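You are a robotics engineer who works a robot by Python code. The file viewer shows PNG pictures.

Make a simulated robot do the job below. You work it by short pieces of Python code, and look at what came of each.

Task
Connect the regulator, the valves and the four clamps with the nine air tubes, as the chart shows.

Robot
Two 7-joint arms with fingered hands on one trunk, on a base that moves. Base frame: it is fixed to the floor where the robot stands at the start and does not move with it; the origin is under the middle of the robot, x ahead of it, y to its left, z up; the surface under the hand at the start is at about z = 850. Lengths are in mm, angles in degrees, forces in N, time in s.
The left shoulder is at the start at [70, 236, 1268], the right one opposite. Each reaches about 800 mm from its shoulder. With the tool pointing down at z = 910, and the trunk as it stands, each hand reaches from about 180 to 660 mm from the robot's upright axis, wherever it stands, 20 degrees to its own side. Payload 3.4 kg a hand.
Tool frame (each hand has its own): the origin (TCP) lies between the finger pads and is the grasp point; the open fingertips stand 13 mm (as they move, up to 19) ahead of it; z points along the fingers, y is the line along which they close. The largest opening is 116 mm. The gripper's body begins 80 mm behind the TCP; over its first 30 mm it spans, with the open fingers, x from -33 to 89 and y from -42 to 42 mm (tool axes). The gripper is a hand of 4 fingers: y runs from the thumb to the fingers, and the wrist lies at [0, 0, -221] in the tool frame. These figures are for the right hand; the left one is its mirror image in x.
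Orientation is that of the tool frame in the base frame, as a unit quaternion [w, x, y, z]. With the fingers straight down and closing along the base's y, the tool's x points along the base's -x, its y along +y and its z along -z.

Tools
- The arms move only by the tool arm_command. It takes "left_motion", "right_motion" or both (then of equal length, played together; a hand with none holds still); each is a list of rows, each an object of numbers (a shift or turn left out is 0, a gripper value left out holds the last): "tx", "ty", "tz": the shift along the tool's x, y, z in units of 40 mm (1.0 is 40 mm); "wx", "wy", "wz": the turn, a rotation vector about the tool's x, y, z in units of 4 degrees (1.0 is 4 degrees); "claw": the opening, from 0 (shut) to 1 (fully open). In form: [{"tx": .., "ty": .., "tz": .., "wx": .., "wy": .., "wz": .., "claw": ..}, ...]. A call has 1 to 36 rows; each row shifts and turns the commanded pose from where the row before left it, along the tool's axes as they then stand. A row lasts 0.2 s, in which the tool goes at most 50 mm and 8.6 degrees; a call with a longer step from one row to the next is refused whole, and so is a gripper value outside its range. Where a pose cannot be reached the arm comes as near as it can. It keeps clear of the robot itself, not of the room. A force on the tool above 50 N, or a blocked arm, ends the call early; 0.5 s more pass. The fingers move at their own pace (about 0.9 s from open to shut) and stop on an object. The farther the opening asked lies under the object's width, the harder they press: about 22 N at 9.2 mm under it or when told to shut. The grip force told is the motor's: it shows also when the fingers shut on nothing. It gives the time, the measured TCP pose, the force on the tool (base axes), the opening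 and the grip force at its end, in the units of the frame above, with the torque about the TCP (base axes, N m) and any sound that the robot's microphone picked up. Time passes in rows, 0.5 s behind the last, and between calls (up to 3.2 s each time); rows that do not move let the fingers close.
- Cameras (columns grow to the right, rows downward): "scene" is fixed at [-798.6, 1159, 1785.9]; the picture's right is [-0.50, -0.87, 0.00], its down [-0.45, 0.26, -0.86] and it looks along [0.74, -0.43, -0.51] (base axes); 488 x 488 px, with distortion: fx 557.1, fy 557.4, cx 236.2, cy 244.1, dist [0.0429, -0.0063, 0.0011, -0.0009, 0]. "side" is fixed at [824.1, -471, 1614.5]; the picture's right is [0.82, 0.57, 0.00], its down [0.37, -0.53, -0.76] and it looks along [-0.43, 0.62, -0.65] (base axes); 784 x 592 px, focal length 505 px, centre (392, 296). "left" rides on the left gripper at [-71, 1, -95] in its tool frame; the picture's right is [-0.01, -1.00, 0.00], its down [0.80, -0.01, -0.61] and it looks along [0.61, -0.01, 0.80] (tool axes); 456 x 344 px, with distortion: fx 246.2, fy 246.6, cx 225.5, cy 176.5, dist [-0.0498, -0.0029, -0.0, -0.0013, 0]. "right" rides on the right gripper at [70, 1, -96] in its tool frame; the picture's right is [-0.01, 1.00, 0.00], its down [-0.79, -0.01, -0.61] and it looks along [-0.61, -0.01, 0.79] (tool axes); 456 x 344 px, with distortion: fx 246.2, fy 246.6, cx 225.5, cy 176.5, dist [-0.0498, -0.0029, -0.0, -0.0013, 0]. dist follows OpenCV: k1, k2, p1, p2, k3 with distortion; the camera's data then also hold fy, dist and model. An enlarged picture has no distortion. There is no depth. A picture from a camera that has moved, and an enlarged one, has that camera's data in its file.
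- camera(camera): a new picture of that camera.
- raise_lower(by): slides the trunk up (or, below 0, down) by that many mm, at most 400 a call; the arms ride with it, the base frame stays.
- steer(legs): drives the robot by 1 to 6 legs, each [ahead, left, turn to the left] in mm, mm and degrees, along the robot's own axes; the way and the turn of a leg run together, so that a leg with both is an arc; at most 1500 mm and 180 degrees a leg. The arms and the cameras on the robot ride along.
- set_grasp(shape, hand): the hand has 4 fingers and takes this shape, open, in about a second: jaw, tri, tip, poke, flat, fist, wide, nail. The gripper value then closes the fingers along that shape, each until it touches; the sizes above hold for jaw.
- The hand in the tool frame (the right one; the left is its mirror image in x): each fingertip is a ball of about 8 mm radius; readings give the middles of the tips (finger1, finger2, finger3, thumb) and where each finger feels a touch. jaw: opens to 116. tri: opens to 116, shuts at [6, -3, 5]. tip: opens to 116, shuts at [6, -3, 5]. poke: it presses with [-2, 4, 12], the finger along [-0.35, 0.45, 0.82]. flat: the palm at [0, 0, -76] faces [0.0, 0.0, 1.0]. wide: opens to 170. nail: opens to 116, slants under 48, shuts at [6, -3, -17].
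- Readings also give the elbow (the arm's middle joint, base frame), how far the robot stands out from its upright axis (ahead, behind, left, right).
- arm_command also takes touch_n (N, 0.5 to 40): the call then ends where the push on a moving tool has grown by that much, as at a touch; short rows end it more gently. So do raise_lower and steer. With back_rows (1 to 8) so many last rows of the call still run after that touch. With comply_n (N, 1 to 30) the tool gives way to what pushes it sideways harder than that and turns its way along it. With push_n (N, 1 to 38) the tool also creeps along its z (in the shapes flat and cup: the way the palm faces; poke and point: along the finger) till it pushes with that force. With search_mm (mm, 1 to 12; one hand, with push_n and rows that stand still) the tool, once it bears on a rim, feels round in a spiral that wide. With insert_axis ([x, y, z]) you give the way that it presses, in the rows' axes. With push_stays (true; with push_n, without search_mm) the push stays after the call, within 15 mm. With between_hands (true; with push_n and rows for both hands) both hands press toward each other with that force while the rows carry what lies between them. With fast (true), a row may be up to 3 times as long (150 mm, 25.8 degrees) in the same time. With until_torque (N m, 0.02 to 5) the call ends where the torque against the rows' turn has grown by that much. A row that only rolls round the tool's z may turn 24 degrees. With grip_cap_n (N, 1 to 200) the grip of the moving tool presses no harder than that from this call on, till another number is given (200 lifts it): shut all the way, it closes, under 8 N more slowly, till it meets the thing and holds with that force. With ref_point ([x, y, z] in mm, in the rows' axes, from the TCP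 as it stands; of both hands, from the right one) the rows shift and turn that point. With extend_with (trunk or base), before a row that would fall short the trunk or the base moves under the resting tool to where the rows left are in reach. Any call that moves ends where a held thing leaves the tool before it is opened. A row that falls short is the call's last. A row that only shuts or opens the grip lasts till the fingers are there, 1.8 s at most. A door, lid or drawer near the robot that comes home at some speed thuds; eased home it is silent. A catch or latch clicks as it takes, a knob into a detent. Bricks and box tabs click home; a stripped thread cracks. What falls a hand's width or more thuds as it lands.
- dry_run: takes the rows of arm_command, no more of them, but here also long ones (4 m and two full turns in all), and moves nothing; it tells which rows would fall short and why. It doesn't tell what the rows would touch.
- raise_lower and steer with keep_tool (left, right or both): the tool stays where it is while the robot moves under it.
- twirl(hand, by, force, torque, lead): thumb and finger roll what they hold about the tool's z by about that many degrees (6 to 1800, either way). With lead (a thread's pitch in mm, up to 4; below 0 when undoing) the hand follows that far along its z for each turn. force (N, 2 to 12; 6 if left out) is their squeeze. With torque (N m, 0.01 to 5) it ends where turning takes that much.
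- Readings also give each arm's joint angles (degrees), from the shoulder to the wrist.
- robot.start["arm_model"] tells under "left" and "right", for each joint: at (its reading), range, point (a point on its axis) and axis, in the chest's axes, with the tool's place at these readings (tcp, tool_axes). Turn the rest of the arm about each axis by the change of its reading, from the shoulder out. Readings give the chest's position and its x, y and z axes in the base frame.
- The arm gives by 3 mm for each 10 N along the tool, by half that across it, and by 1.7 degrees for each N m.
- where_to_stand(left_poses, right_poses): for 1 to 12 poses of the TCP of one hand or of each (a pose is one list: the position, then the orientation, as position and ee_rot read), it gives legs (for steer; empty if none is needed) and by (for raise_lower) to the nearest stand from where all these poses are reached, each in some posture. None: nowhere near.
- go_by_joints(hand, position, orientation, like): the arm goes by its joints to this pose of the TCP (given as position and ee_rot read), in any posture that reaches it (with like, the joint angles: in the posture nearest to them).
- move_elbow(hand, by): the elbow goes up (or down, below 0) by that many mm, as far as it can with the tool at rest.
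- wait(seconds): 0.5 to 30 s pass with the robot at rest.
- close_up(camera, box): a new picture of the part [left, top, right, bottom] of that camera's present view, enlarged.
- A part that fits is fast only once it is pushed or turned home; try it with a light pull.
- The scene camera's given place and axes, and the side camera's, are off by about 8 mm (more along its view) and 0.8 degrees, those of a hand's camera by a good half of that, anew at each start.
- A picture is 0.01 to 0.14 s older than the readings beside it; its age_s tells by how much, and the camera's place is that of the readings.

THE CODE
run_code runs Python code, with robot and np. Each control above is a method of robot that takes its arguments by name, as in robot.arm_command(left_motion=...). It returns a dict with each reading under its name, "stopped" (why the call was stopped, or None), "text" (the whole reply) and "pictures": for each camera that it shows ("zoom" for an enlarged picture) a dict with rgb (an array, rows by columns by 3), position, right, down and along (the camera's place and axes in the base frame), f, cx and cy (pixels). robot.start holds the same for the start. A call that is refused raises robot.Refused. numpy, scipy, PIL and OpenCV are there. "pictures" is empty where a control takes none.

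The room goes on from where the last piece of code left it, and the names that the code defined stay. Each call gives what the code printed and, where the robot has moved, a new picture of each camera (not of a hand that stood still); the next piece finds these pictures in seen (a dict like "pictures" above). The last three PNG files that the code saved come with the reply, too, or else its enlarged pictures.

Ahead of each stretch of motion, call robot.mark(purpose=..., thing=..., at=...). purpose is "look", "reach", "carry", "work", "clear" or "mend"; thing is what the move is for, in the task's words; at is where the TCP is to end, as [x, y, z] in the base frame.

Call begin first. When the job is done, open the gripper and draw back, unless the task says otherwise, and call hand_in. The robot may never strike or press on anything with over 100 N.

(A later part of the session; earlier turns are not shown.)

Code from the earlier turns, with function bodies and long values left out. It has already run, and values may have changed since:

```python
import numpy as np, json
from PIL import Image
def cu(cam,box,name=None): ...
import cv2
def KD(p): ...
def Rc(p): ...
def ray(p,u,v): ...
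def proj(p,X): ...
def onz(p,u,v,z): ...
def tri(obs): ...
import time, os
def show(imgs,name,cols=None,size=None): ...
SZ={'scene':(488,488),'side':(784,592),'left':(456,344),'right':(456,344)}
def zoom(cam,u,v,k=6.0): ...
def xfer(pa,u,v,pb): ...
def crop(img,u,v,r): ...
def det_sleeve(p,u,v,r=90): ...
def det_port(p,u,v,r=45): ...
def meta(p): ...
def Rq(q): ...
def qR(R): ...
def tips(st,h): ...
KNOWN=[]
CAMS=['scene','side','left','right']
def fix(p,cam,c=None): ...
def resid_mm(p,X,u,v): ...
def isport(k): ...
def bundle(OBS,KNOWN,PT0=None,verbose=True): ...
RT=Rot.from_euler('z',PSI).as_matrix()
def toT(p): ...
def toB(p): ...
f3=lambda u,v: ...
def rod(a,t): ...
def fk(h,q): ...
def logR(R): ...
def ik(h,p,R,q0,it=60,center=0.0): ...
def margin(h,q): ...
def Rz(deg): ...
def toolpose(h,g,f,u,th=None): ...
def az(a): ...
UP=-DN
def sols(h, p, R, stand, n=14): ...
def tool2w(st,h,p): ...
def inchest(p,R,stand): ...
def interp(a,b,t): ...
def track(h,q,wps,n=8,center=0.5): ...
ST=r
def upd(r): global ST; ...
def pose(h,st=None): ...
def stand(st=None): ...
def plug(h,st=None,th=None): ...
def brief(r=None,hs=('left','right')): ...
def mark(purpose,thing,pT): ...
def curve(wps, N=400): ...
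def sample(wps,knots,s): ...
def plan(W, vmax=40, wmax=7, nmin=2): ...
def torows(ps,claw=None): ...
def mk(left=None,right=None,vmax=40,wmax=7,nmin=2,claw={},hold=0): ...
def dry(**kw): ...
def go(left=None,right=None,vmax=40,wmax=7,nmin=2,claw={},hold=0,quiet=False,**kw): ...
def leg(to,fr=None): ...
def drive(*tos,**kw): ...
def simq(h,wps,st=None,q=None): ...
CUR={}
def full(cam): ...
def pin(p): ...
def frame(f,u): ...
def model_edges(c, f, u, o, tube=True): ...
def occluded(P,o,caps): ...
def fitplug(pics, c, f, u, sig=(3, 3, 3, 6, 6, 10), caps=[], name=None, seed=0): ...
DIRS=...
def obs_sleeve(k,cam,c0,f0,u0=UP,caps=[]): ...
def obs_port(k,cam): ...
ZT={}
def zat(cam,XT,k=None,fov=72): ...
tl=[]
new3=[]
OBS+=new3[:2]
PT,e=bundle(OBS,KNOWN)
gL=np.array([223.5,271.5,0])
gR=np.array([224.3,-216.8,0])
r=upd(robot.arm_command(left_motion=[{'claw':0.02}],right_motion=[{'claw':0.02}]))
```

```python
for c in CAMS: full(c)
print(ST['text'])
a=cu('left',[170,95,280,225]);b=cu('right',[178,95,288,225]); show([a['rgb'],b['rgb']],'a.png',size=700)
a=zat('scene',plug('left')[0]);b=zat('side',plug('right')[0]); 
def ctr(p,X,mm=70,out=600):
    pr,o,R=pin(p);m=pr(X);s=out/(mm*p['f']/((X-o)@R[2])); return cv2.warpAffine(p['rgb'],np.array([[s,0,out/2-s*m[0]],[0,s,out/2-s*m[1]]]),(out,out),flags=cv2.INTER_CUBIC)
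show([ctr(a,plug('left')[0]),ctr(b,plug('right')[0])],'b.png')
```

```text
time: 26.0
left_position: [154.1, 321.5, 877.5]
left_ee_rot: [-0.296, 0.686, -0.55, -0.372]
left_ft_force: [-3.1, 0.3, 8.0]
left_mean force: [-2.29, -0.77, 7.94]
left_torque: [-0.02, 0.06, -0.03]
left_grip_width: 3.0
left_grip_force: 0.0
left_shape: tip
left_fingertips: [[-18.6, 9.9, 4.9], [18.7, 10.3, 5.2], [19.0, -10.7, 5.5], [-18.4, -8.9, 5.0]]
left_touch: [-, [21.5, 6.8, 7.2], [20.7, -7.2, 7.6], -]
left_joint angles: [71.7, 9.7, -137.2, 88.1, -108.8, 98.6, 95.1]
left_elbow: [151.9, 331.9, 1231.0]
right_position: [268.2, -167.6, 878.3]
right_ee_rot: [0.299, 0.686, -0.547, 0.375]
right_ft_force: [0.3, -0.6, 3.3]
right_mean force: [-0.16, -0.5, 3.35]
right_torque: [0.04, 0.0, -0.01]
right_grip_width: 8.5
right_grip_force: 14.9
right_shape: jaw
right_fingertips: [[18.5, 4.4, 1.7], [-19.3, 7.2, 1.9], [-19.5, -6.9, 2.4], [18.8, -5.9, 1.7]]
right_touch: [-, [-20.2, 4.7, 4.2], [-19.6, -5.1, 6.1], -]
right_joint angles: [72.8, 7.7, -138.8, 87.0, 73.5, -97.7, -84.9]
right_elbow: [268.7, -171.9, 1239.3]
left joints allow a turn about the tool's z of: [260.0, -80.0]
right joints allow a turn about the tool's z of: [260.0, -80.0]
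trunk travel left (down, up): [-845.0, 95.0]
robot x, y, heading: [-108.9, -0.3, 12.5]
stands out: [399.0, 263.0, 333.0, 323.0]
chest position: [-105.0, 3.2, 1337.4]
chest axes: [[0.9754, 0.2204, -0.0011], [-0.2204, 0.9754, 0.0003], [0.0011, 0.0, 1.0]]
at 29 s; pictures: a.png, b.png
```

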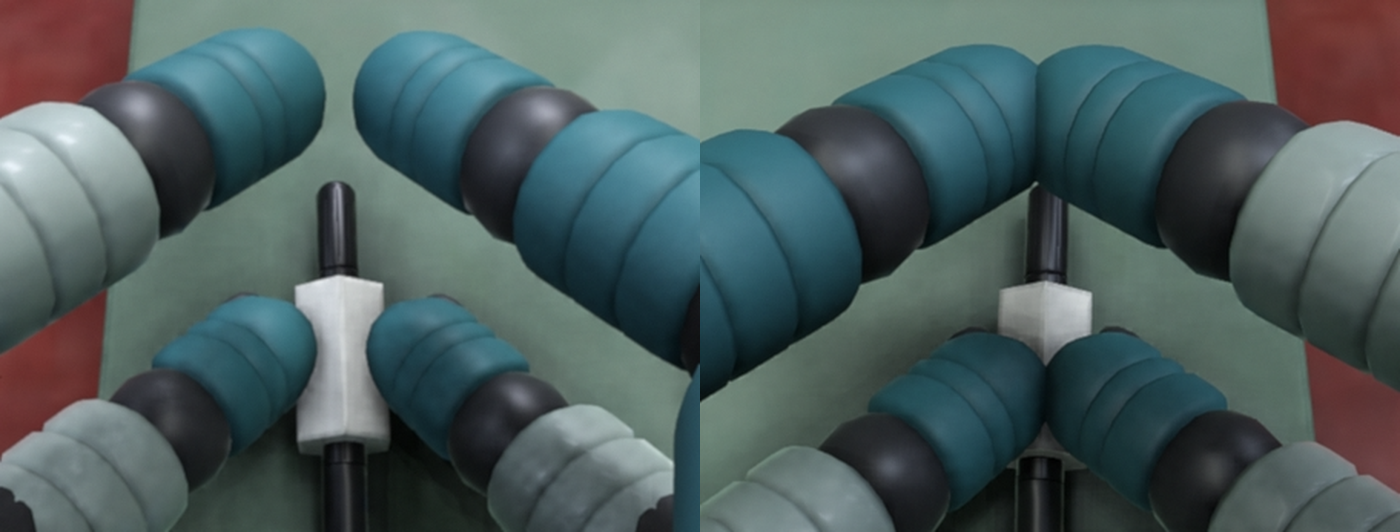

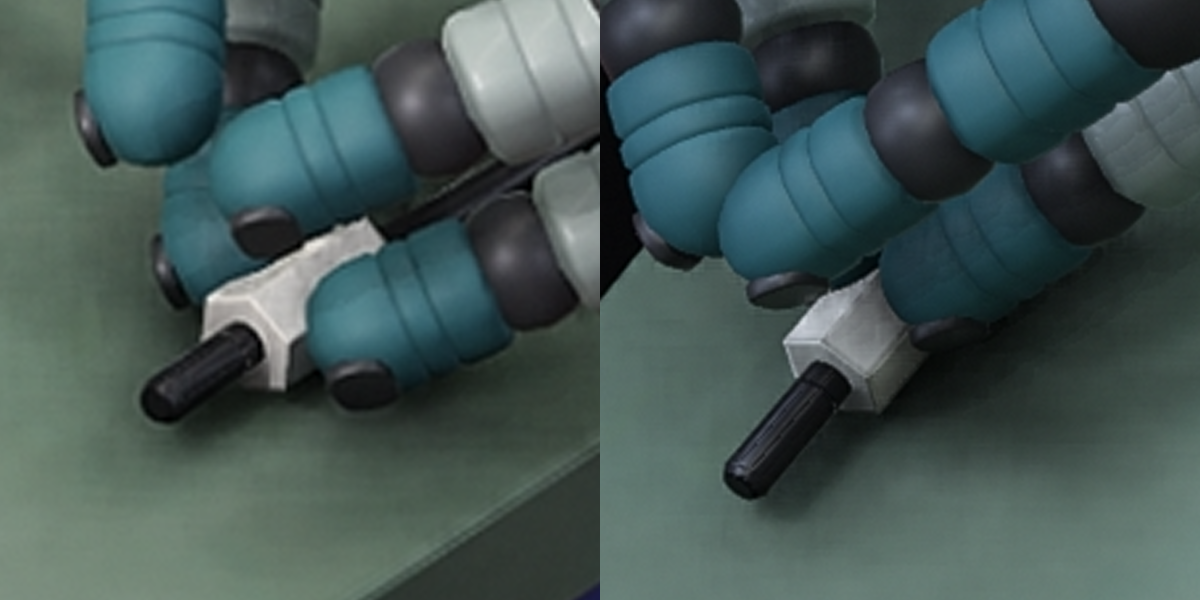

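```python
mark('carry','black air tube',gL+[0,0,885])
go(left=[toolpose('left',gL+[0,-2,885],az(90),UP)],right=[toolpose('right',gR+[0,2,885],az(-90),UP)],vmax=8)
print(ST['left_fingertips'],ST['right_fingertips'])
def look2():
    for c in CAMS: full(c)
    a=cu('left',[170,95,280,225]);b=cu('right',[178,95,288,225]); show([a['rgb'],b['rgb']],'a.png',size=600)
    t=[ctr(zat(c,plug(h)[0]),plug(h)[0],80,400) for h in ('left','right') for c in ('scene','side')]; show(t,'b.png')
look2()
```

```text
t 30.6 stand [-106.2   24.    -0.4 1337.9] stopped: None ['left_touch: [-, [23.5, 5.4, 12.1], [22.8, -5.9, 12.4], -]', 'right_touch: [-, [-20.9, 4.8, 8.1], [-21.1, -6.8, 8.8], -]']
  left g [225.1 270.1 882.1] f [0.002, 1.0, 0.003] u [-0. -0.  1.] F [0.2 0.1 0.1] T [0.01 0.02 0.01] w 1.9 0.1 q [  75.   11. -136.   93. -107.  101.   96.]
  right g [ 224.1 -215.   885.1] f [0.005, -1.0, -0.009] u [ 0.   -0.01  1.  ] F [-0.   0.3 -0.1] T [-0.02  0.02  0.  ] w 8.5 14.9 q [  77.   10. -137.   93.   74. -100.  -84.]
[[-18.6, 9.9, 4.9], [18.9, 6.2, 2.4], [18.8, -6.8, 2.9], [-18.4, -8.9, 5.0]] [[18.5, 4.4, 1.7], [-19.3, 7.2, 1.9], [-19.5, -6.9, 2.4], [18.8, -5.9, 1.7]]
at 32 s; pictures: scene, right, left, side, a.png, b.png
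```

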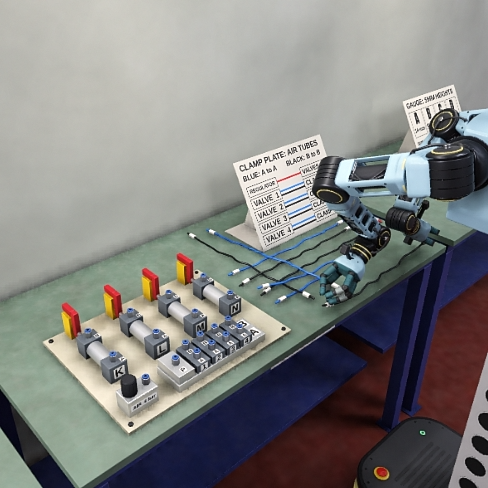

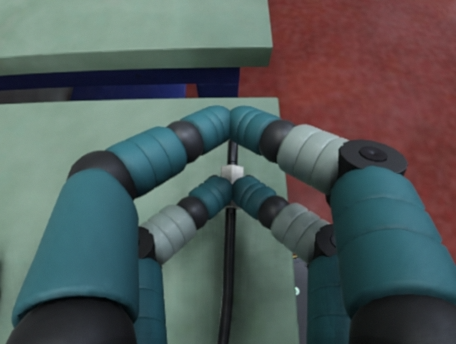

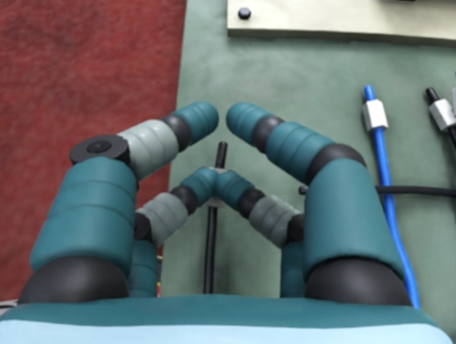

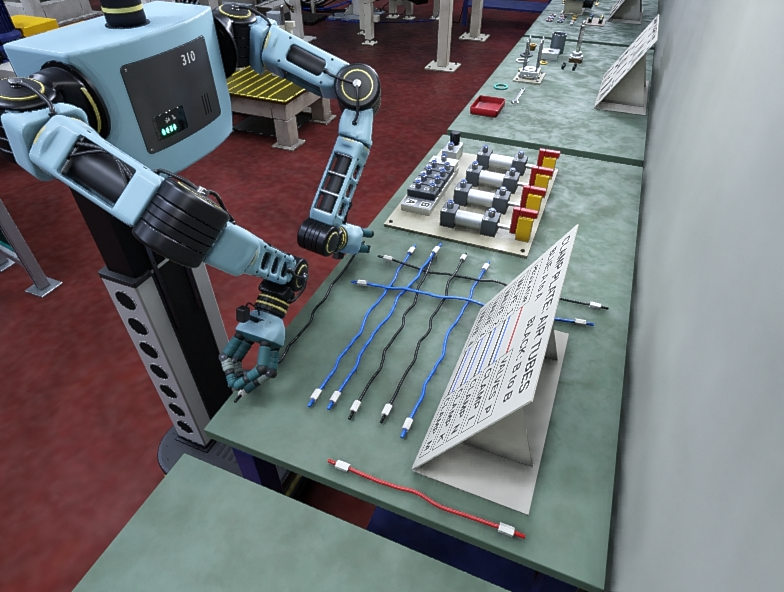

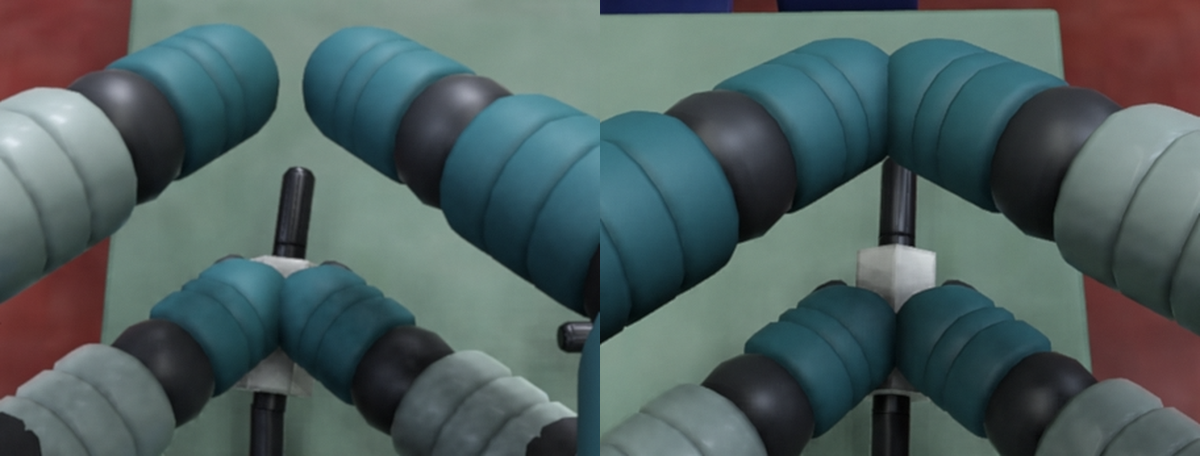

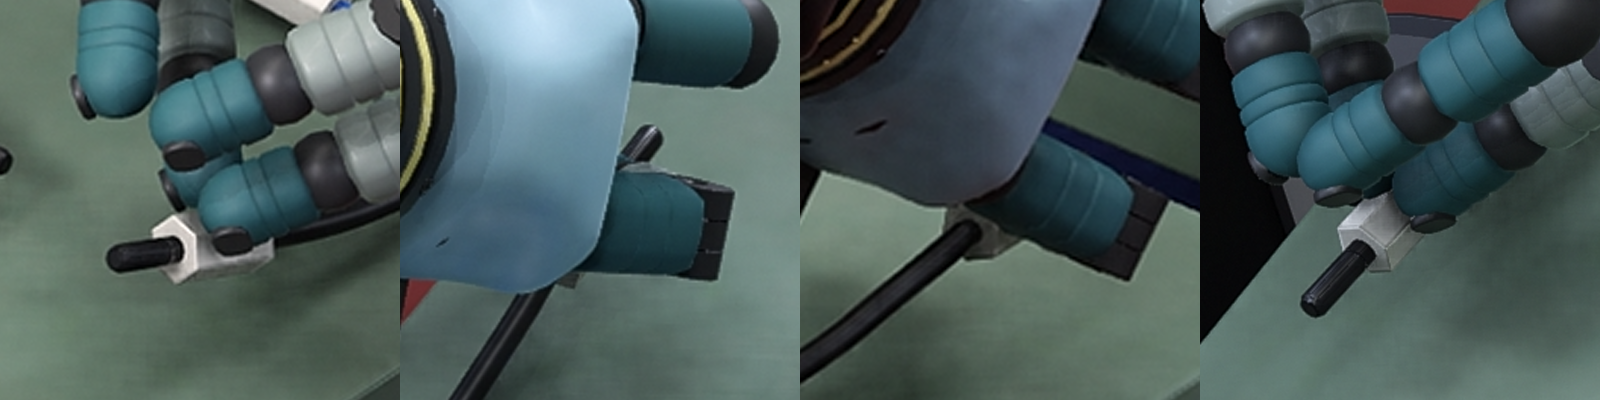

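```python
def handcaps(h,st=None):
    st=st or ST; p,R=pose(h,st); caps=[]
    for t in np.array(st[h+'_fingertips']):
        s=np.sign(t[1]); kn=np.array([t[0],s*(30+0.42*abs(t[1])),-36]); ba=np.array([t[0],s*28,-76])
        for a in np.linspace(0,1,6): caps.append((p+R@(t+(kn-t)*a),9.3+1.5*a))
        for a in np.linspace(.25,1,4): caps.append((p+R@(kn+(ba-kn)*a),11.5))
    for x in (-12,12):
        for y in (-20,20): caps.append((p+R@np.array([x,y,-95]),25))
    for z in (-120,-145,-170,-195,-221): caps.append((p+R@np.array([0,0,z]),36))
    return caps
def intool(h,c,f):
    p,R=pose(h); return R.T@(c-p),R.T@f
tl=[];PIC={}
for h,cams,c0,f0 in [('right',['right','side','scene'],[0,0,-3],[0,-1,0]),('left',['left','side','scene'],[0,0,-6],[0,.94,.34])]:
    g,f,u=plug(h); PIC[h]=[zat(c,g+5*f) for c in cams]
    cc,ff,uu,ti=fitplug(PIC[h],g+c0,np.array(f0,float),UP,sig=(3,3,2,8,5,12),caps=handcaps('left')+handcaps('right'),name=h); tl+=ti
    print(h,cc.round(1),ff.round(2),uu.round(2),intool(h,cc,ff))
show(tl,'a.png',3,size=400)
```

```text
right [ 225.  -217.2  882. ] [-0.05 -0.99  0.15] [0.1  0.15 0.98] (array([-20.35,  -0.88,   8.55]), array([0.67, 0.05, 0.74]))
left [225.4 273.  862.2] [0.02 1.   0.04] [-0.38 -0.03  0.92] (array([34.19, -0.24, 18.18]), array([-0.57, -0.01,  0.82]))
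at 35 s; pictures: a.png
```

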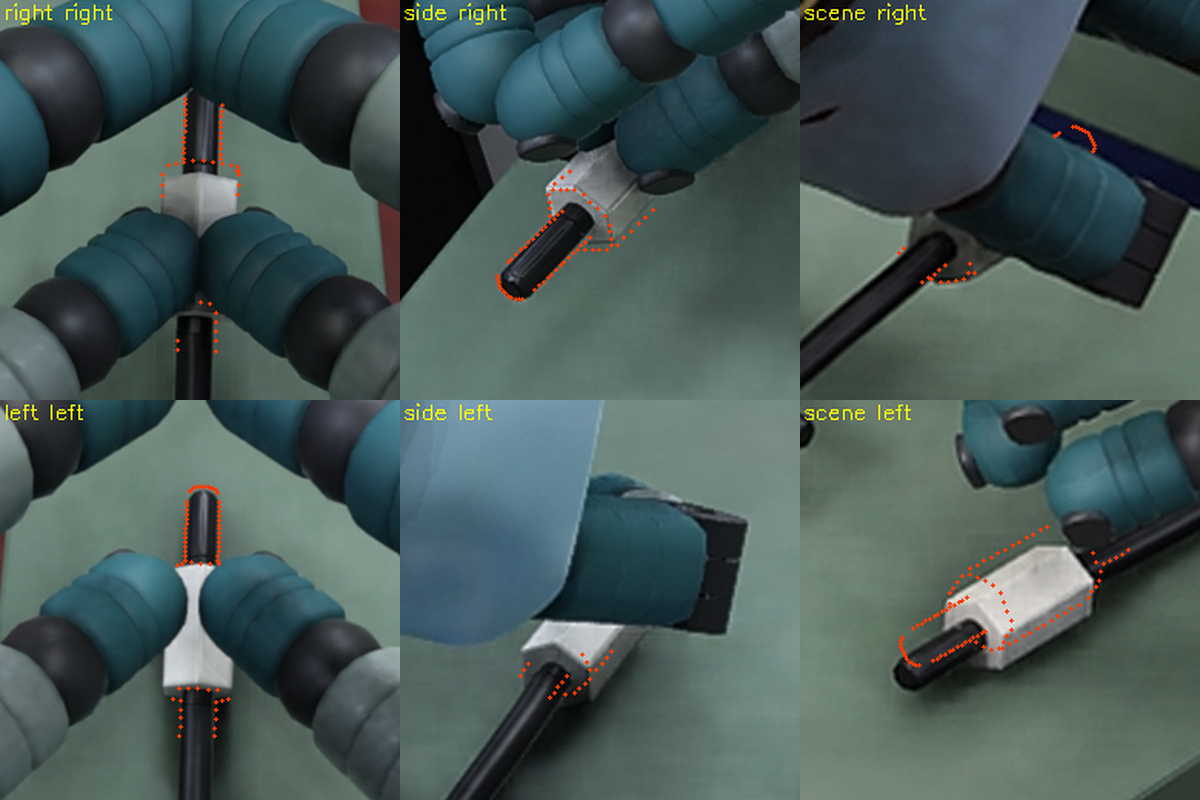

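```python
import glob
fs=sorted(glob.glob('*.png'),key=os.path.getmtime); print(len(fs),fs[-45:])
im=Image.open([f for f in fs if 'zoom' in f][-1]); print(im.info)
```

```text
3 ['c.png', 'b.png', 'a.png']
Traceback (most recent call last):
  File "code30", line 4, in <module>
    im=Image.open([f for f in fs if 'zoom' in f][-1]); print(im.info)
                  ~~~~~~~~~~~~~~~~~~~~~~~~~~~~~~^^^^
IndexError: list index out of range
at 35 s; pictures: none, as the robot has not moved
```

```python
def overlay(p,X,mm=60,out=600,hs=(),plugs=[],pts=[]):
    pr,o,R=pin(p);m=pr(X);ppm=p['f']/((X-o)@R[2]);s=out/(mm*ppm); b=ctr(p,X,mm,out); T=lambda P:(pr(P)-m)*s+out/2
    for h in hs:
        for C in toT(tips(ST,h)):
            a=T(C); cv2.circle(b,(int(a[0]),int(a[1])),int(8*s*p['f']/((C-o)@R[2])),(255,255,0),1); cv2.circle(b,(int(a[0]),int(a[1])),2,(255,255,0),-1)
    for c,f,u in plugs:
        for a in T(model_edges(c,f,u,o)[0]): cv2.circle(b,(int(a[0]),int(a[1])),1,(255,60,0),-1)
    for C in pts:
        a=T(np.array(C,float)); cv2.circle(b,(int(a[0]),int(a[1])),2,(0,255,255),-1)
    return b
r=upd(robot.wait(seconds=0.5)); brief(r); print(ST['left_fingertips'],ST['right_fingertips'])
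for c in CAMS: full(c)
g=plug('right')[0]; p,R=pose('right')
tp=[p+R@np.array(x) for x in [[-20.9,4.8,8.1],[-21.1,-6.8,8.8]]]
show([overlay(zat(c,g),g+[0,-4,0],60,700,['right'],pts=tp) for c in ('side','right')],'a.png')
g=np.array([225,274,857.]); pics=[zat(c,g) for c in ('left','scene','side')]
cc,ff,uu,ti=fitplug(pics,g,az(90),UP,sig=(3,1.5,2,3,4,15),caps=handcaps('left')); print(cc,ff,uu); show(ti,'b.png',size=400)
```

```text
t 37.5 stand [-106.2   24.    -0.4 1337.9] stopped: None ['right_touch: [-, [-20.0, 6.2, 7.9], [-21.0, -6.3, 9.2], -]']
  left g [225.1 269.5 881.6] f [-0.0, 1.0, -0.001] u [-0.  0.  1.] F [-0.1  0.1 -0.1] T [-0.01  0.    0.  ] w 2.4 0.1 q [  75.   11. -136.   93. -107.  101.   96.]
  right g [ 223.7 -215.   885.2] f [0.005, -1.0, -0.009] u [ 0.   -0.01  1.  ] F [-0.2 -0.7 -0.2] T [-0.01 -0.02  0.01] w 8.5 15.0 q [  77.   10. -137.   93.   74. -100.  -84.]
[[-18.6, 9.9, 4.9], [19.7, 9.0, 4.0], [19.4, -8.6, 3.9], [-18.4, -8.9, 5.0]] [[18.5, 4.4, 1.7], [-19.3, 7.2, 1.9], [-19.5, -6.9, 2.4], [18.8, -5.9, 1.7]]
[225.32 274.14 858.76] [ 0.02  1.   -0.  ] [-0.02  0.    1.  ]
at 38 s; pictures: scene, side, a.png, b.png
```

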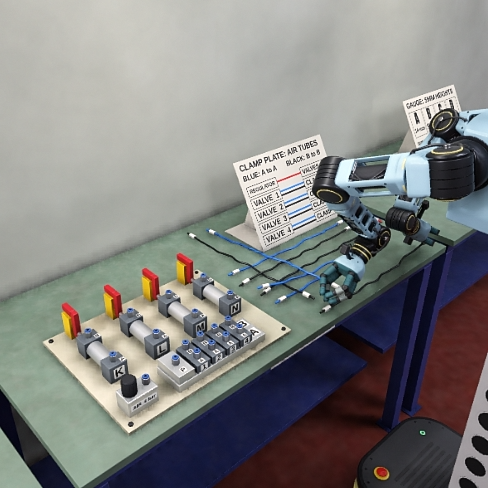

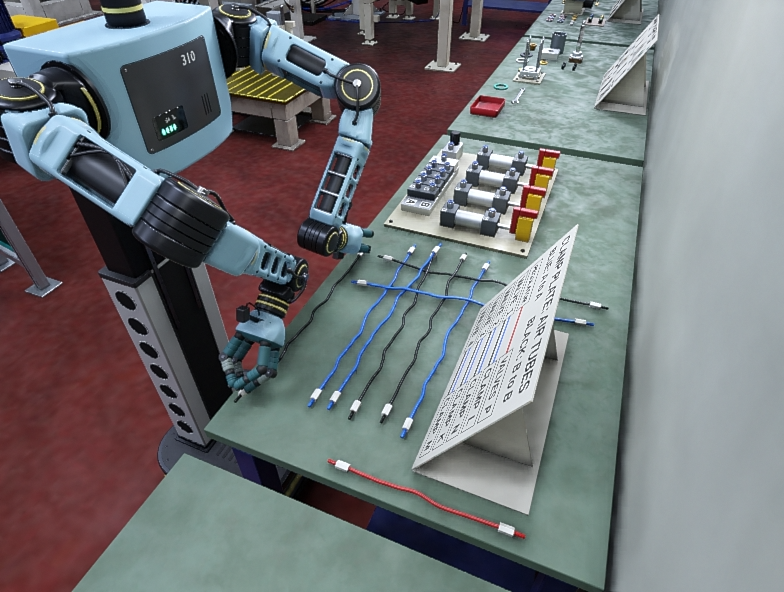

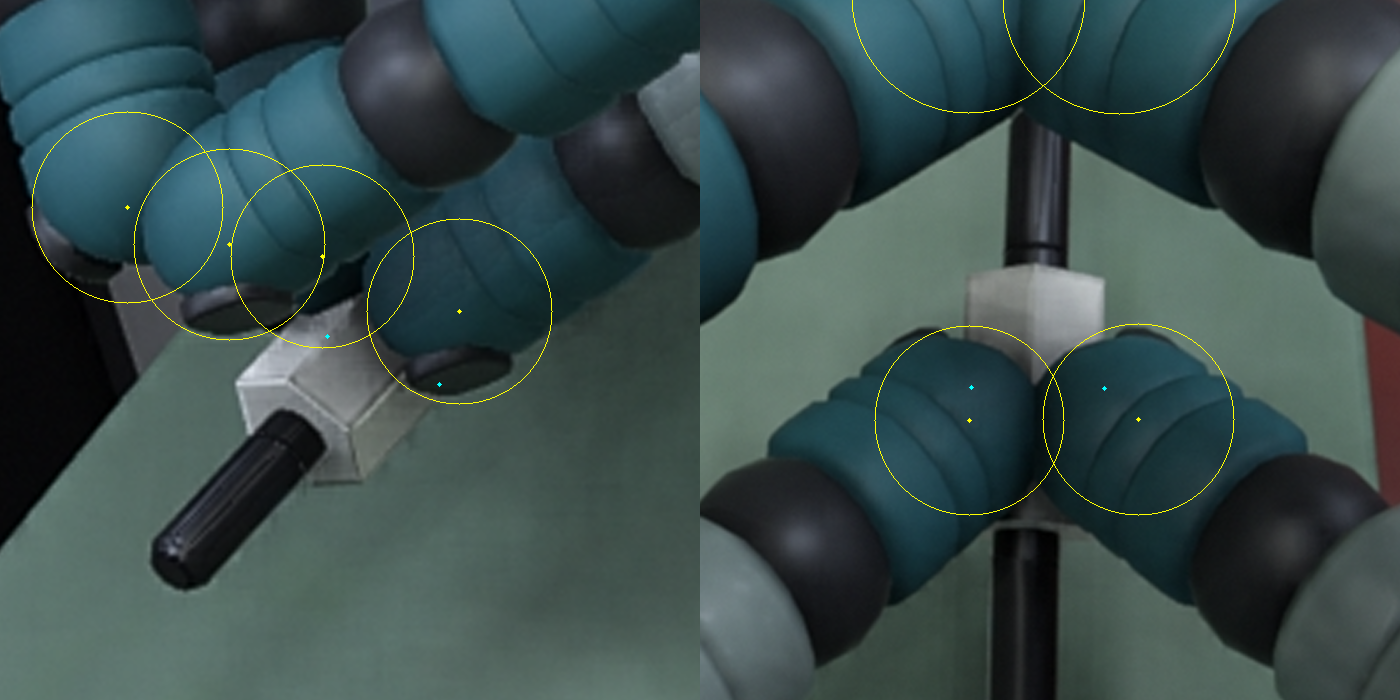

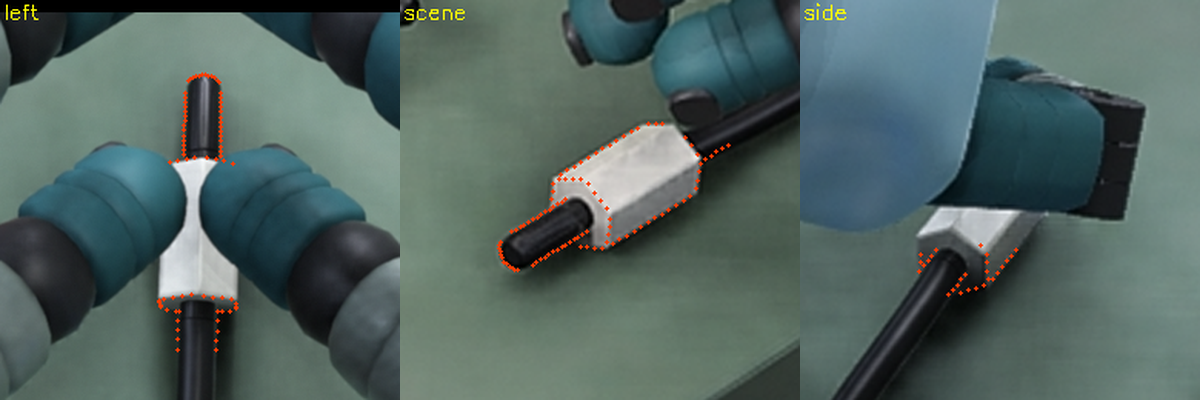

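```python
g=plug('right')[0]; X=g+[0,-4,0]
PP={c:zat(c,g) for c in ('side','right')}
def unov(p,X,uv,mm,out):
    pr,o,R=pin(p);m=pr(X);s=out/(mm*p['f']/((X-o)@R[2])); return (np.array(uv,float)-out/2)/s+m
def triT(obs): 
    X,res=tri([(fix(p,p['cam']),*uv) for p,uv in obs]); return toT(X),np.round(res,2)
A=triT([(PP['side'],unov(PP['side'],X,(315,439),60,700)),(PP['right'],unov(PP['right'],X,(352,272),60,700))]); print(A, intool('right',A[0],UP))
print(toT(tips(ST,'right')))
A=triT([(PP['side'],unov(PP['side'],X,(190,587),60,700)),(PP['right'],unov(PP['right'],X,(357,70),60,700))]); print(A)
```

```text
(array([ 223.96, -226.79,  882.45]), array([0.82, 0.82])) (array([-14.77,  -0.19,  16.37]), array([ 0.83,  0.  , -0.55]))
[[ 219.51 -232.96  918.29]
 [ 216.52 -212.26  886.68]
 [ 230.62 -212.5   886.2 ]
 [ 229.81 -233.08  918.51]]
(array([ 223.91, -245.27,  884.82]), array([1.74, 1.74]))
at 40 s; pictures: 209_zoom.png, 210_zoom.png
```

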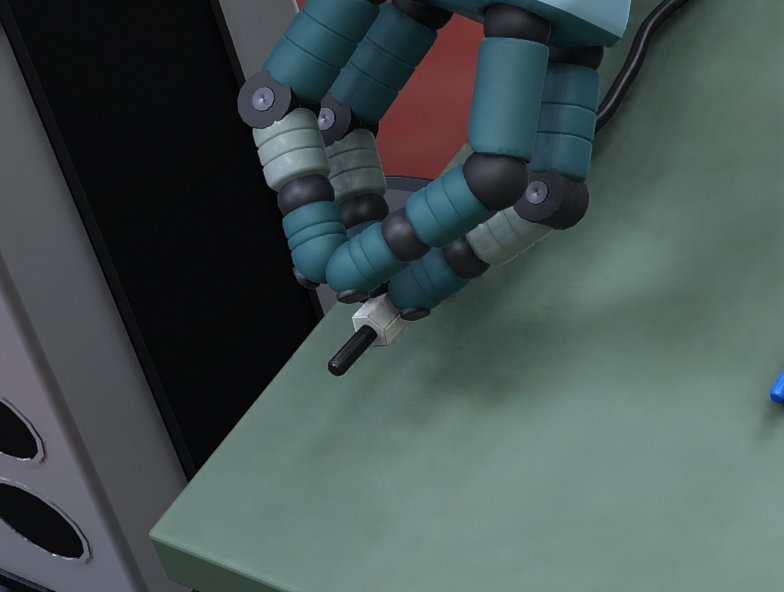

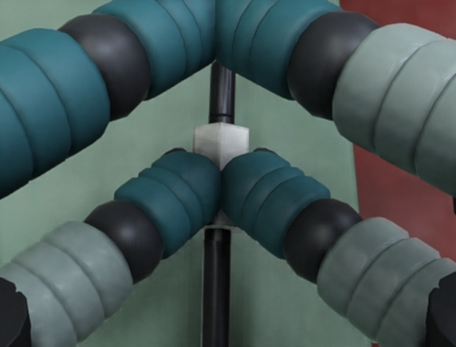

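```python
import re
ZLOG=[]
def drytips(rows):
    d=robot.dry_run(**{h+'_motion':[x] for h,x in rows.items()}); out={}
    for h in rows:
        l=[l for l in d['text'].split('\n') if l.startswith(h+' fingertips at')][0]; out[h]=np.array(json.loads(l.split(':',1)[1])).mean(0)
    return out
def getcmd(hs=('left','right')):
    a=drytips({h:{'tx':0.0} for h in hs});bx=drytips({h:{'tx':15.0} for h in hs});bz=drytips({h:{'tz':-15.0} for h in hs}); out={}
    for h in hs:
        x=(bx[h]-a[h])/600;z=-(bz[h]-a[h])/600; U,_,Vt=np.linalg.svd(np.stack([x,np.cross(z,x),z],1)); R=U@Vt
        out[h]=(toT(a[h]-R@np.mean(ST[h+'_fingertips'],0)),RT.T@R)
    return out
t=time.time(); C=getcmd(); print(time.time()-t)
for h in C: print(h,C[h][0],pose(h)[0],np.degrees(logR(C[h][1]@pose(h)[1].T)))
print(toolpose('left',gL+[0,-2,885],az(90),UP)[0],toolpose('right',gR+[0,2,885],az(-90),UP)[0])
```

```text
4.368354797363281
left [224.93 276.96 902.36] [224.99 275.7  900.3 ] [ 0.13  0.06 -0.01]
right [ 224.5  -220.7   903.62] [ 223.81 -221.3   903.8 ] [-0.21 -0.27 -0.13]
[223.5  275.65 903.66] [ 224.3  -220.95  903.66]
at 43 s; pictures: scene, side
```

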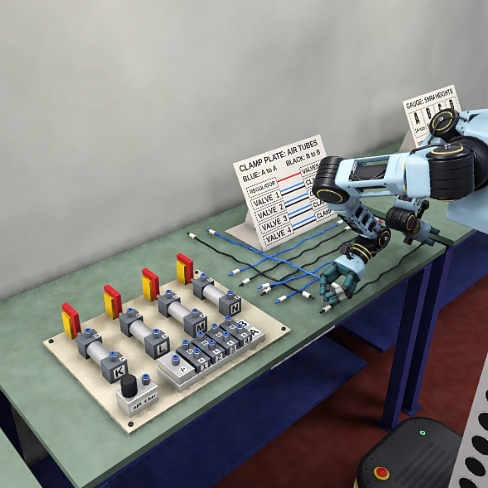

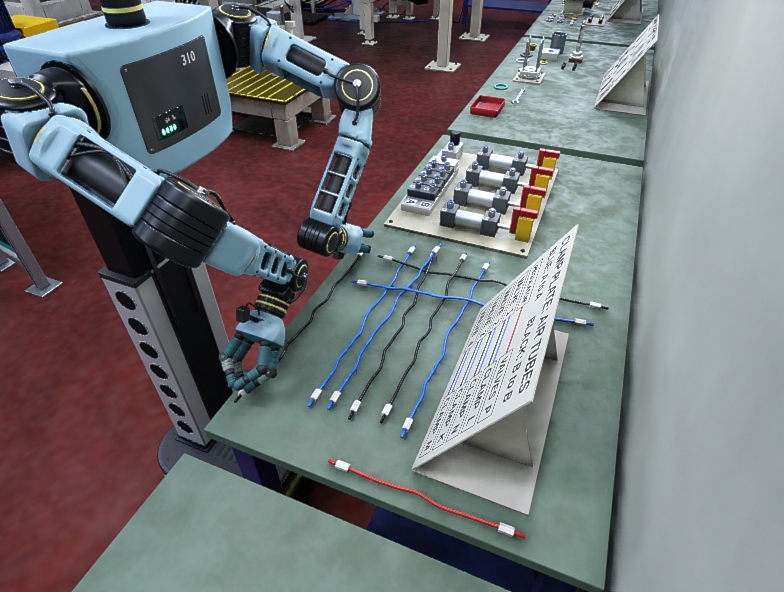

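```python
def mk(left=None,right=None,vmax=40,wmax=7,nmin=2,claw={},hold=0,frm='cmd'):
    hs=[h for h,w in (('left',left),('right',right)) if w is not None]
    C=getcmd(hs) if frm=='cmd' else {h:pose(h) for h in hs}
    W={h:[C[h]]+list(w) for h,w in (('left',left),('right',right)) if w is not None}
    P=plan(W,vmax,wmax,nmin)
    return {h+'_motion':torows(P[h],claw.get(h))+[{'tx':0.0}]*hold for h in P},P
def go(left=None,right=None,vmax=40,wmax=7,nmin=2,claw={},hold=0,quiet=False,frm='cmd',**kw):
    rows,P=mk(left,right,vmax,wmax,nmin,claw,hold,frm); n=len(next(iter(rows.values())))
    for i in range(0,n,36):
        r=upd(robot.arm_command(**{k:v[i:i+36] for k,v in rows.items()},**kw))
        if r['stopped']: break
    if not quiet: brief(r,[h for h in P])
    return r
gL=np.array([225.2,272.0,0])
mark('mend','black air tube, left sleeve (slipped)',gL+[0,0,859])
r=upd(robot.set_grasp(shape='jaw',hand='left')); brief(r,['left'])
go(left=[toolpose('left',gL+[0,0,878],az(90),UP)],claw={'left':0.22},vmax=3)
go(left=[toolpose('left',gL+[0,0,859.3],az(90),UP)],vmax=8)
print(ST['left_fingertips'])
```

```text
t 43.5 stand [-106.2   24.    -0.4 1337.9] stopped: None ['right_touch: [-, [-20.6, 6.7, 7.9], [-21.0, -6.0, 9.0], -]']
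  left g [225.1 269.5 881.6] f [-0.0, 1.0, -0.001] u [-0.  0.  1.] F [-0.1  0.   0. ] T [0.01 0.01 0.  ] w 115.1 0.0 q [  75.   11. -136.   93. -107.  101.   96.]
t 44.9 stand [-106.2   24.    -0.4 1337.9] stopped: None ['right_touch: [-, [-20.8, 5.1, 7.6], [-21.5, -7.0, 8.9], -]']
  left g [225.5 271.7 878. ] f [-0.0, 1.0, -0.001] u [-0.  0.  1.] F [ 0.2 -0.1 -0.7] T [-0.01  0.04 -0.02] w 36.6 0.1 q [  75.   11. -136.   92. -108.  100.   96.]
t 46.4 stand [-106.2   24.    -0.4 1337.9] stopped: None ['right_touch: [-, [-20.8, 6.5, 7.4], [-20.8, -5.4, 9.3], -]']
  left g [224.7 271.3 859.6] f [0.0, 1.0, 0.001] u [-0. -0.  1.] F [-1.   0.  -0.5] T [ 0.04  0.01 -0.05] w 24.9 0.0 q [  72.   10. -137.   88. -109.   99.   95.]
[[-19.9, 20.8, 4.6], [18.5, 19.4, 4.7], [19.6, -20.3, 5.1], [-19.1, -20.8, 4.4]]
at 46 s; pictures: scene, left, side
```

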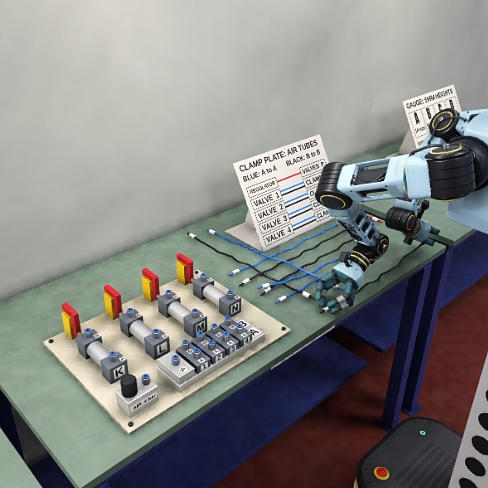

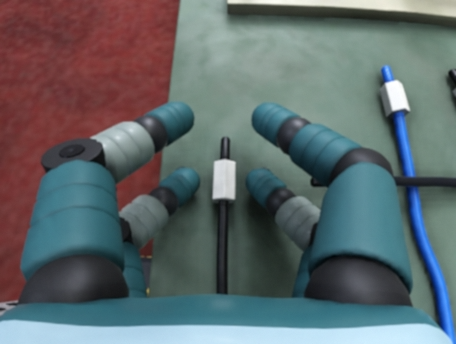

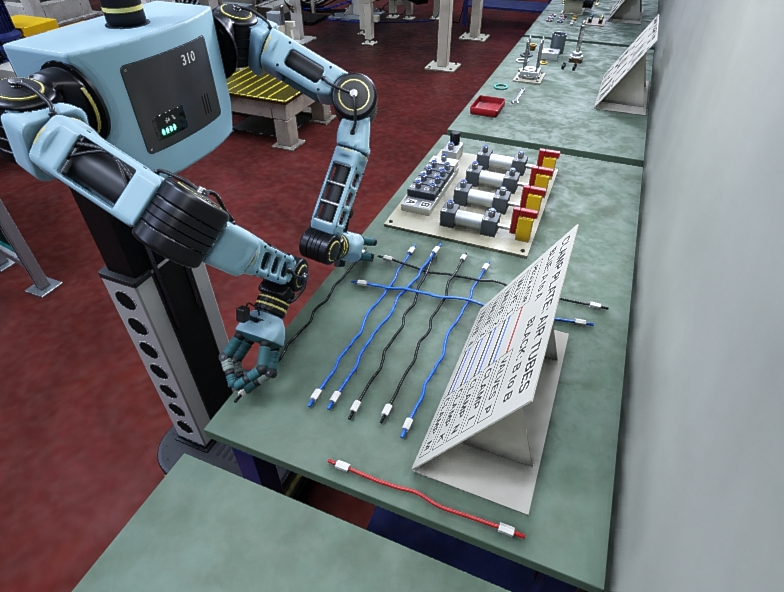

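```python
def tch(h): 
    l=[l for l in ST['text'].split('\n') if l.startswith(h+'_touch')]; return l[0] if l else None
ims=[]
for cap in (5,10):
    r=upd(robot.arm_command(left_motion=[{'claw':0.0}],grip_cap_n=cap)); brief(r,['left']); print(ST['left_fingertips'])
    full('left');full('scene'); g=plug('left')[0]; ims+=[overlay(zat(c,g),g,60,450,['left']) for c in ('left','scene')]
show(ims,'a.png',2)
```

```text
t 49.8 stand [-106.2   24.    -0.4 1337.9] stopped: None ['left_touch: [-, [20.9, 5.6, 6.9], [21.5, -5.7, 7.0], -]', 'right_touch: [-, [-21.4, 5.2, 7.9], [-20.9, -5.5, 8.8], -]']
  left g [224.8 271.1 860.1] f [0.001, 1.0, -0.002] u [-0.  0.  1.] F [-0.1 -0.   0.5] T [ 0.01 -0.02  0.  ] w 0.0 4.4 q [  72.   10. -137.   88. -109.   99.   95.]
[[-19.2, 6.6, 3.5], [19.0, 11.0, 4.7], [19.1, -10.7, 5.5], [-19.6, -5.4, 4.0]]
t 50.8 stand [-106.2   24.    -0.4 1337.9] stopped: None ['left_touch: [-, [21.7, 6.1, 5.9], [21.5, -5.6, 5.3], -]', 'right_touch: [-, [-21.5, 6.6, 8.2], [-21.0, -6.1, 9.2], -]']
  left g [224.8 271.3 860.1] f [0.001, 1.0, -0.002] u [-0.  0.  1.] F [-0.2  0.4  2. ] T [-0.   -0.01  0.03] w 0.9 9.8 q [  72.   10. -137.   88. -109.   99.   95.]
[[-19.4, 6.3, 3.6], [19.0, 11.0, 4.7], [19.1, -10.7, 5.5], [-19.2, -3.9, 3.0]]
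at 51 s; pictures: scene, left, side, a.png
```

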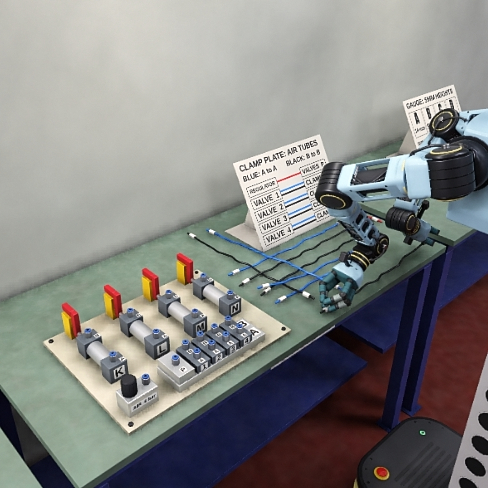

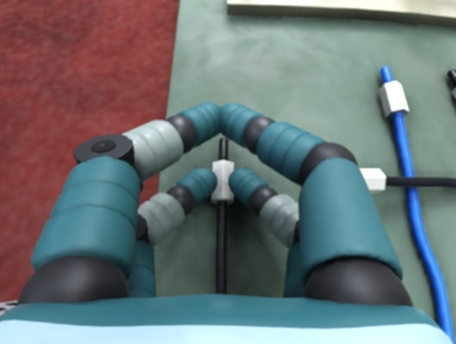

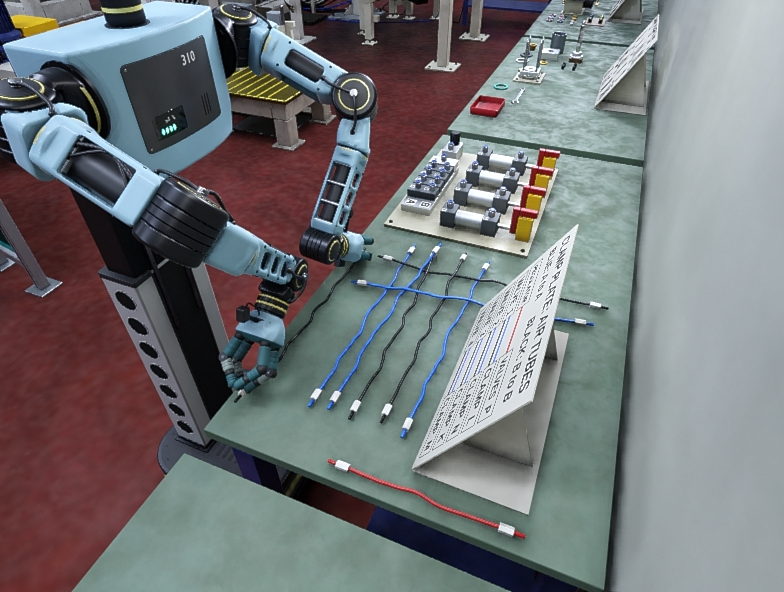

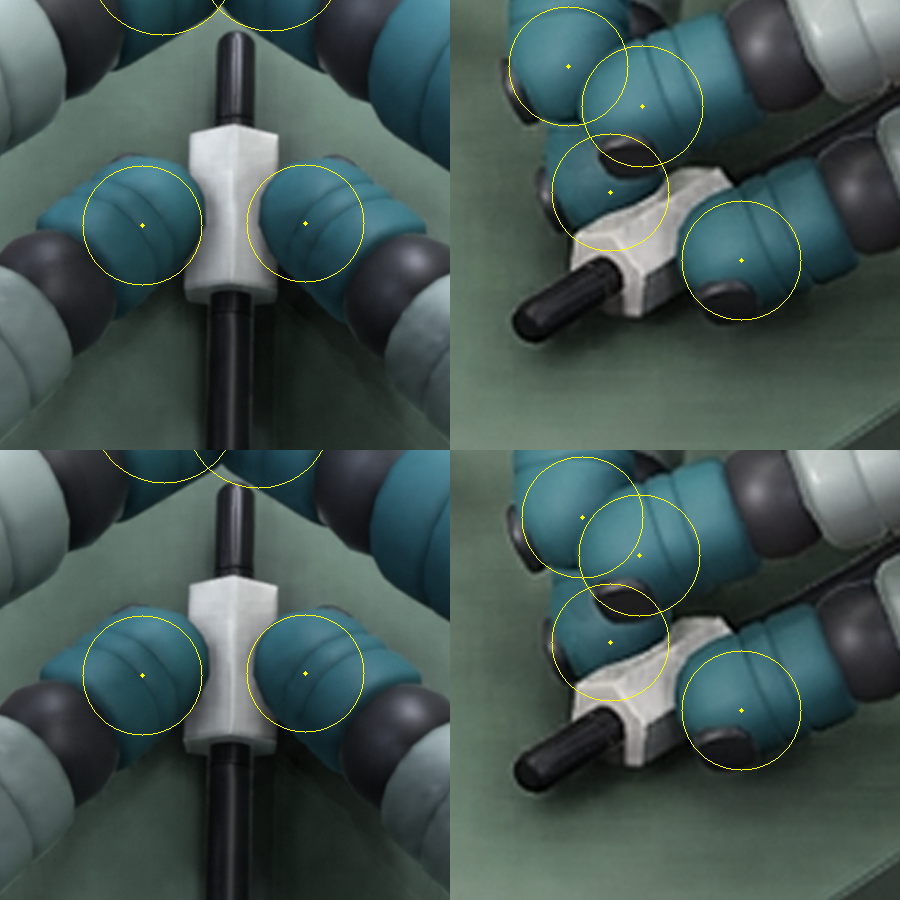

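```python
mark('carry','black air tube',gL+[0,0,890])
go(left=[toolpose('left',gL+[0,-4,886],az(90),UP)],vmax=8); print(ST['left_fingertips'])
r=upd(robot.wait(seconds=2)); brief(r); print(ST['left_fingertips'])
full('left');full('scene'); g=plug('left')[0]; ims=[overlay(zat(c,g),g,60,450,['left']) for c in ('left','scene')]
show(ims,'a.png',2)
```

```text
t 52.6 stand [-106.2   24.    -0.4 1337.9] stopped: None ['right_touch: [-, [-21.4, 5.7, 8.4], [-21.5, -5.4, 8.5], -]']
  left g [223.  268.5 886.1] f [0.001, 1.0, -0.002] u [-0.  0.  1.] F [-0.2 -0.7  0. ] T [-0.01  0.01  0.01] w 0.0 9.8 q [  76.   11. -136.   94. -107.  102.   96.]
[[-19.4, 6.3, 3.6], [18.8, 4.2, 1.8], [19.1, -4.2, 2.3], [-18.6, -3.8, 4.4]]
t 54.6 stand [-106.2   24.    -0.4 1337.9] stopped: None ['right_touch: [-, [-20.7, 6.3, 8.5], [-20.9, -6.1, 8.6], -]']
  left g [223.  268.5 886.1] f [0.001, 1.0, -0.002] u [-0.  0.  1.] F [-0.  -0.  -0.2] T [ 0.01 -0.02  0.01] w 0.0 10.0 q [  76.   11. -136.   94. -107.  102.   96.]
  right g [ 223.8 -214.9  885.2] f [0.004, -1.0, -0.011] u [ 0.   -0.01  1.  ] F [ 0.  -0.1  0. ] T [-0.02 -0.01 -0.01] w 8.5 15.3 q [  77.   10. -137.   93.   74. -100.  -84.]
[[-19.4, 6.3, 3.6], [18.8, 4.2, 1.8], [19.1, -4.2, 2.3], [-18.6, -3.8, 4.4]]
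at 55 s; pictures: scene, left, side, a.png
```

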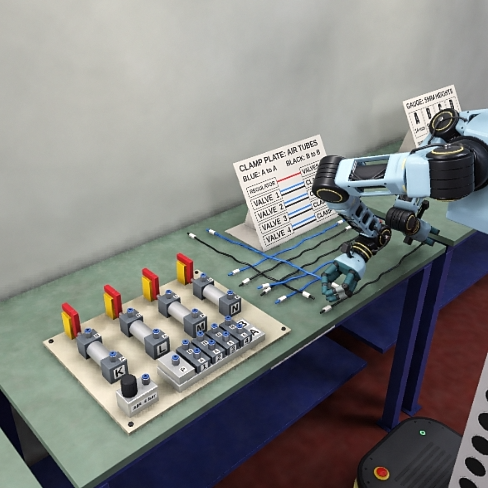

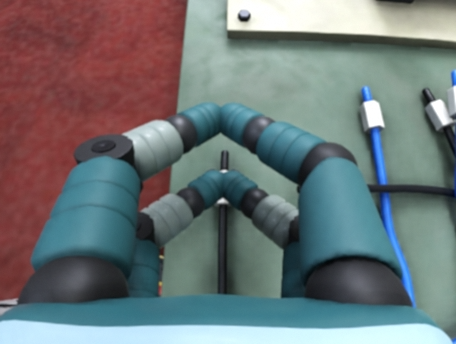

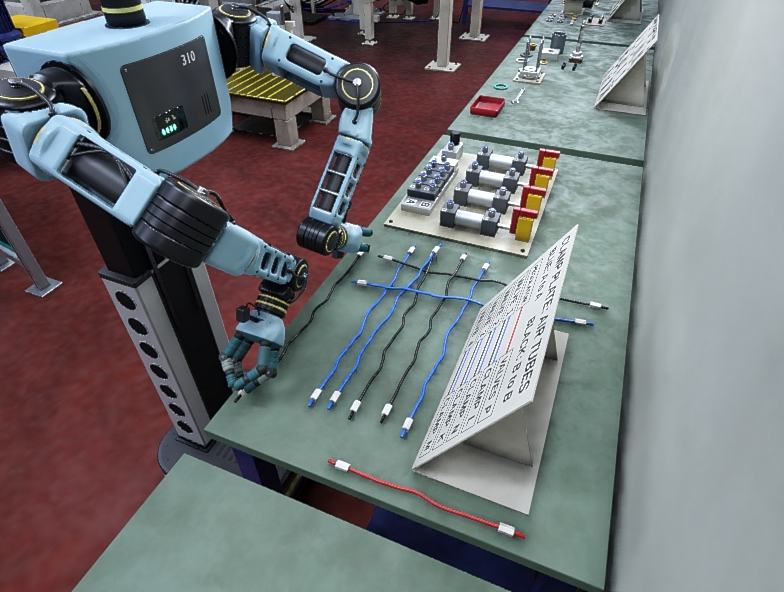

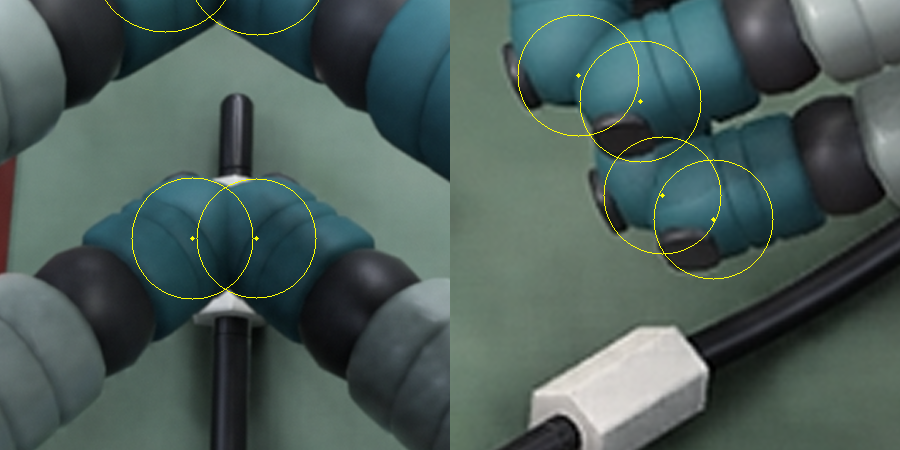

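```python
r=upd(robot.arm_command(left_motion=[{'claw':0.25}],grip_cap_n=200))
for c in CAMS: full(c)
g=np.array([225,274,858.]); pics=[zat(c,g) for c in ('left','scene')]
cc,ff,uu,ti=fitplug(pics,g,az(90),UP,sig=(3,1,2,2,4,15),caps=handcaps('left')); print(cc,ff,uu); show(ti,'b.png',size=300)
gL=np.array([cc[0],cc[1]-2,0]); fL=np.array([ff[0],ff[1],0])
mark('mend','black air tube, left sleeve (slipped)',gL+[0,0,859])
go(left=[toolpose('left',gL+[0,0,859.2],fL,UP)],vmax=9)
r=upd(robot.arm_command(left_motion=[{'claw':0.02}])); brief(r); print(ST['left_fingertips'])
full('left');full('scene'); g=plug('left')[0]; ims=[overlay(zat(c,g),g,60,450,['left']) for c in ('left','scene')]
show(ims,'a.png',2)
```

```text
[223.94 274.96 859.5 ] [ 0.02  1.   -0.  ] [0.03 0.   1.  ]
t 59.8 stand [-106.2   24.    -0.4 1337.9] stopped: None ['right_touch: [-, [-21.0, 5.9, 8.6], [-20.4, -4.9, 9.1], -]']
  left g [224.  272.6 859.2] f [0.016, 1.0, 0.001] u [-0. -0.  1.] F [-0.4 -0.6 -0.2] T [0.01 0.03 0.  ] w 30.4 0.0 q [  72.   10. -137.   88. -109.   99.   95.]
t 64.9 stand [-106.2   24.    -0.4 1337.9] stopped: None ['left_touch: [-, [19.7, 4.9, 3.4], [20.9, -5.3, 5.2], -]', 'right_touch: [-, [-20.9, 5.2, 8.1], [-21.0, -6.2, 8.9], -]']
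  left g [223.5 272.2 859.7] f [0.016, 1.0, 0.003] u [-0. -0.  1.] F [-0.1  0.4  2.9] T [-0.04 -0.   -0.01] w 8.4 14.9 q [  72.   10. -137.   88. -109.   99.   95.]
  right g [ 223.6 -215.2  885.2] f [0.002, -1.0, -0.009] u [ 0.   -0.01  1.  ] F [ 0.1 -0.1 -0.1] T [-0.01  0.02  0.02] w 8.5 14.7 q [  77.   10. -137.   93.   74. -100.  -84.]
[[-18.8, 4.6, 2.4], [19.2, 8.3, 2.0], [18.9, -7.1, 1.1], [-19.5, -6.6, 2.3]]
at 65 s; pictures: scene, left, side, b.png, a.png
```

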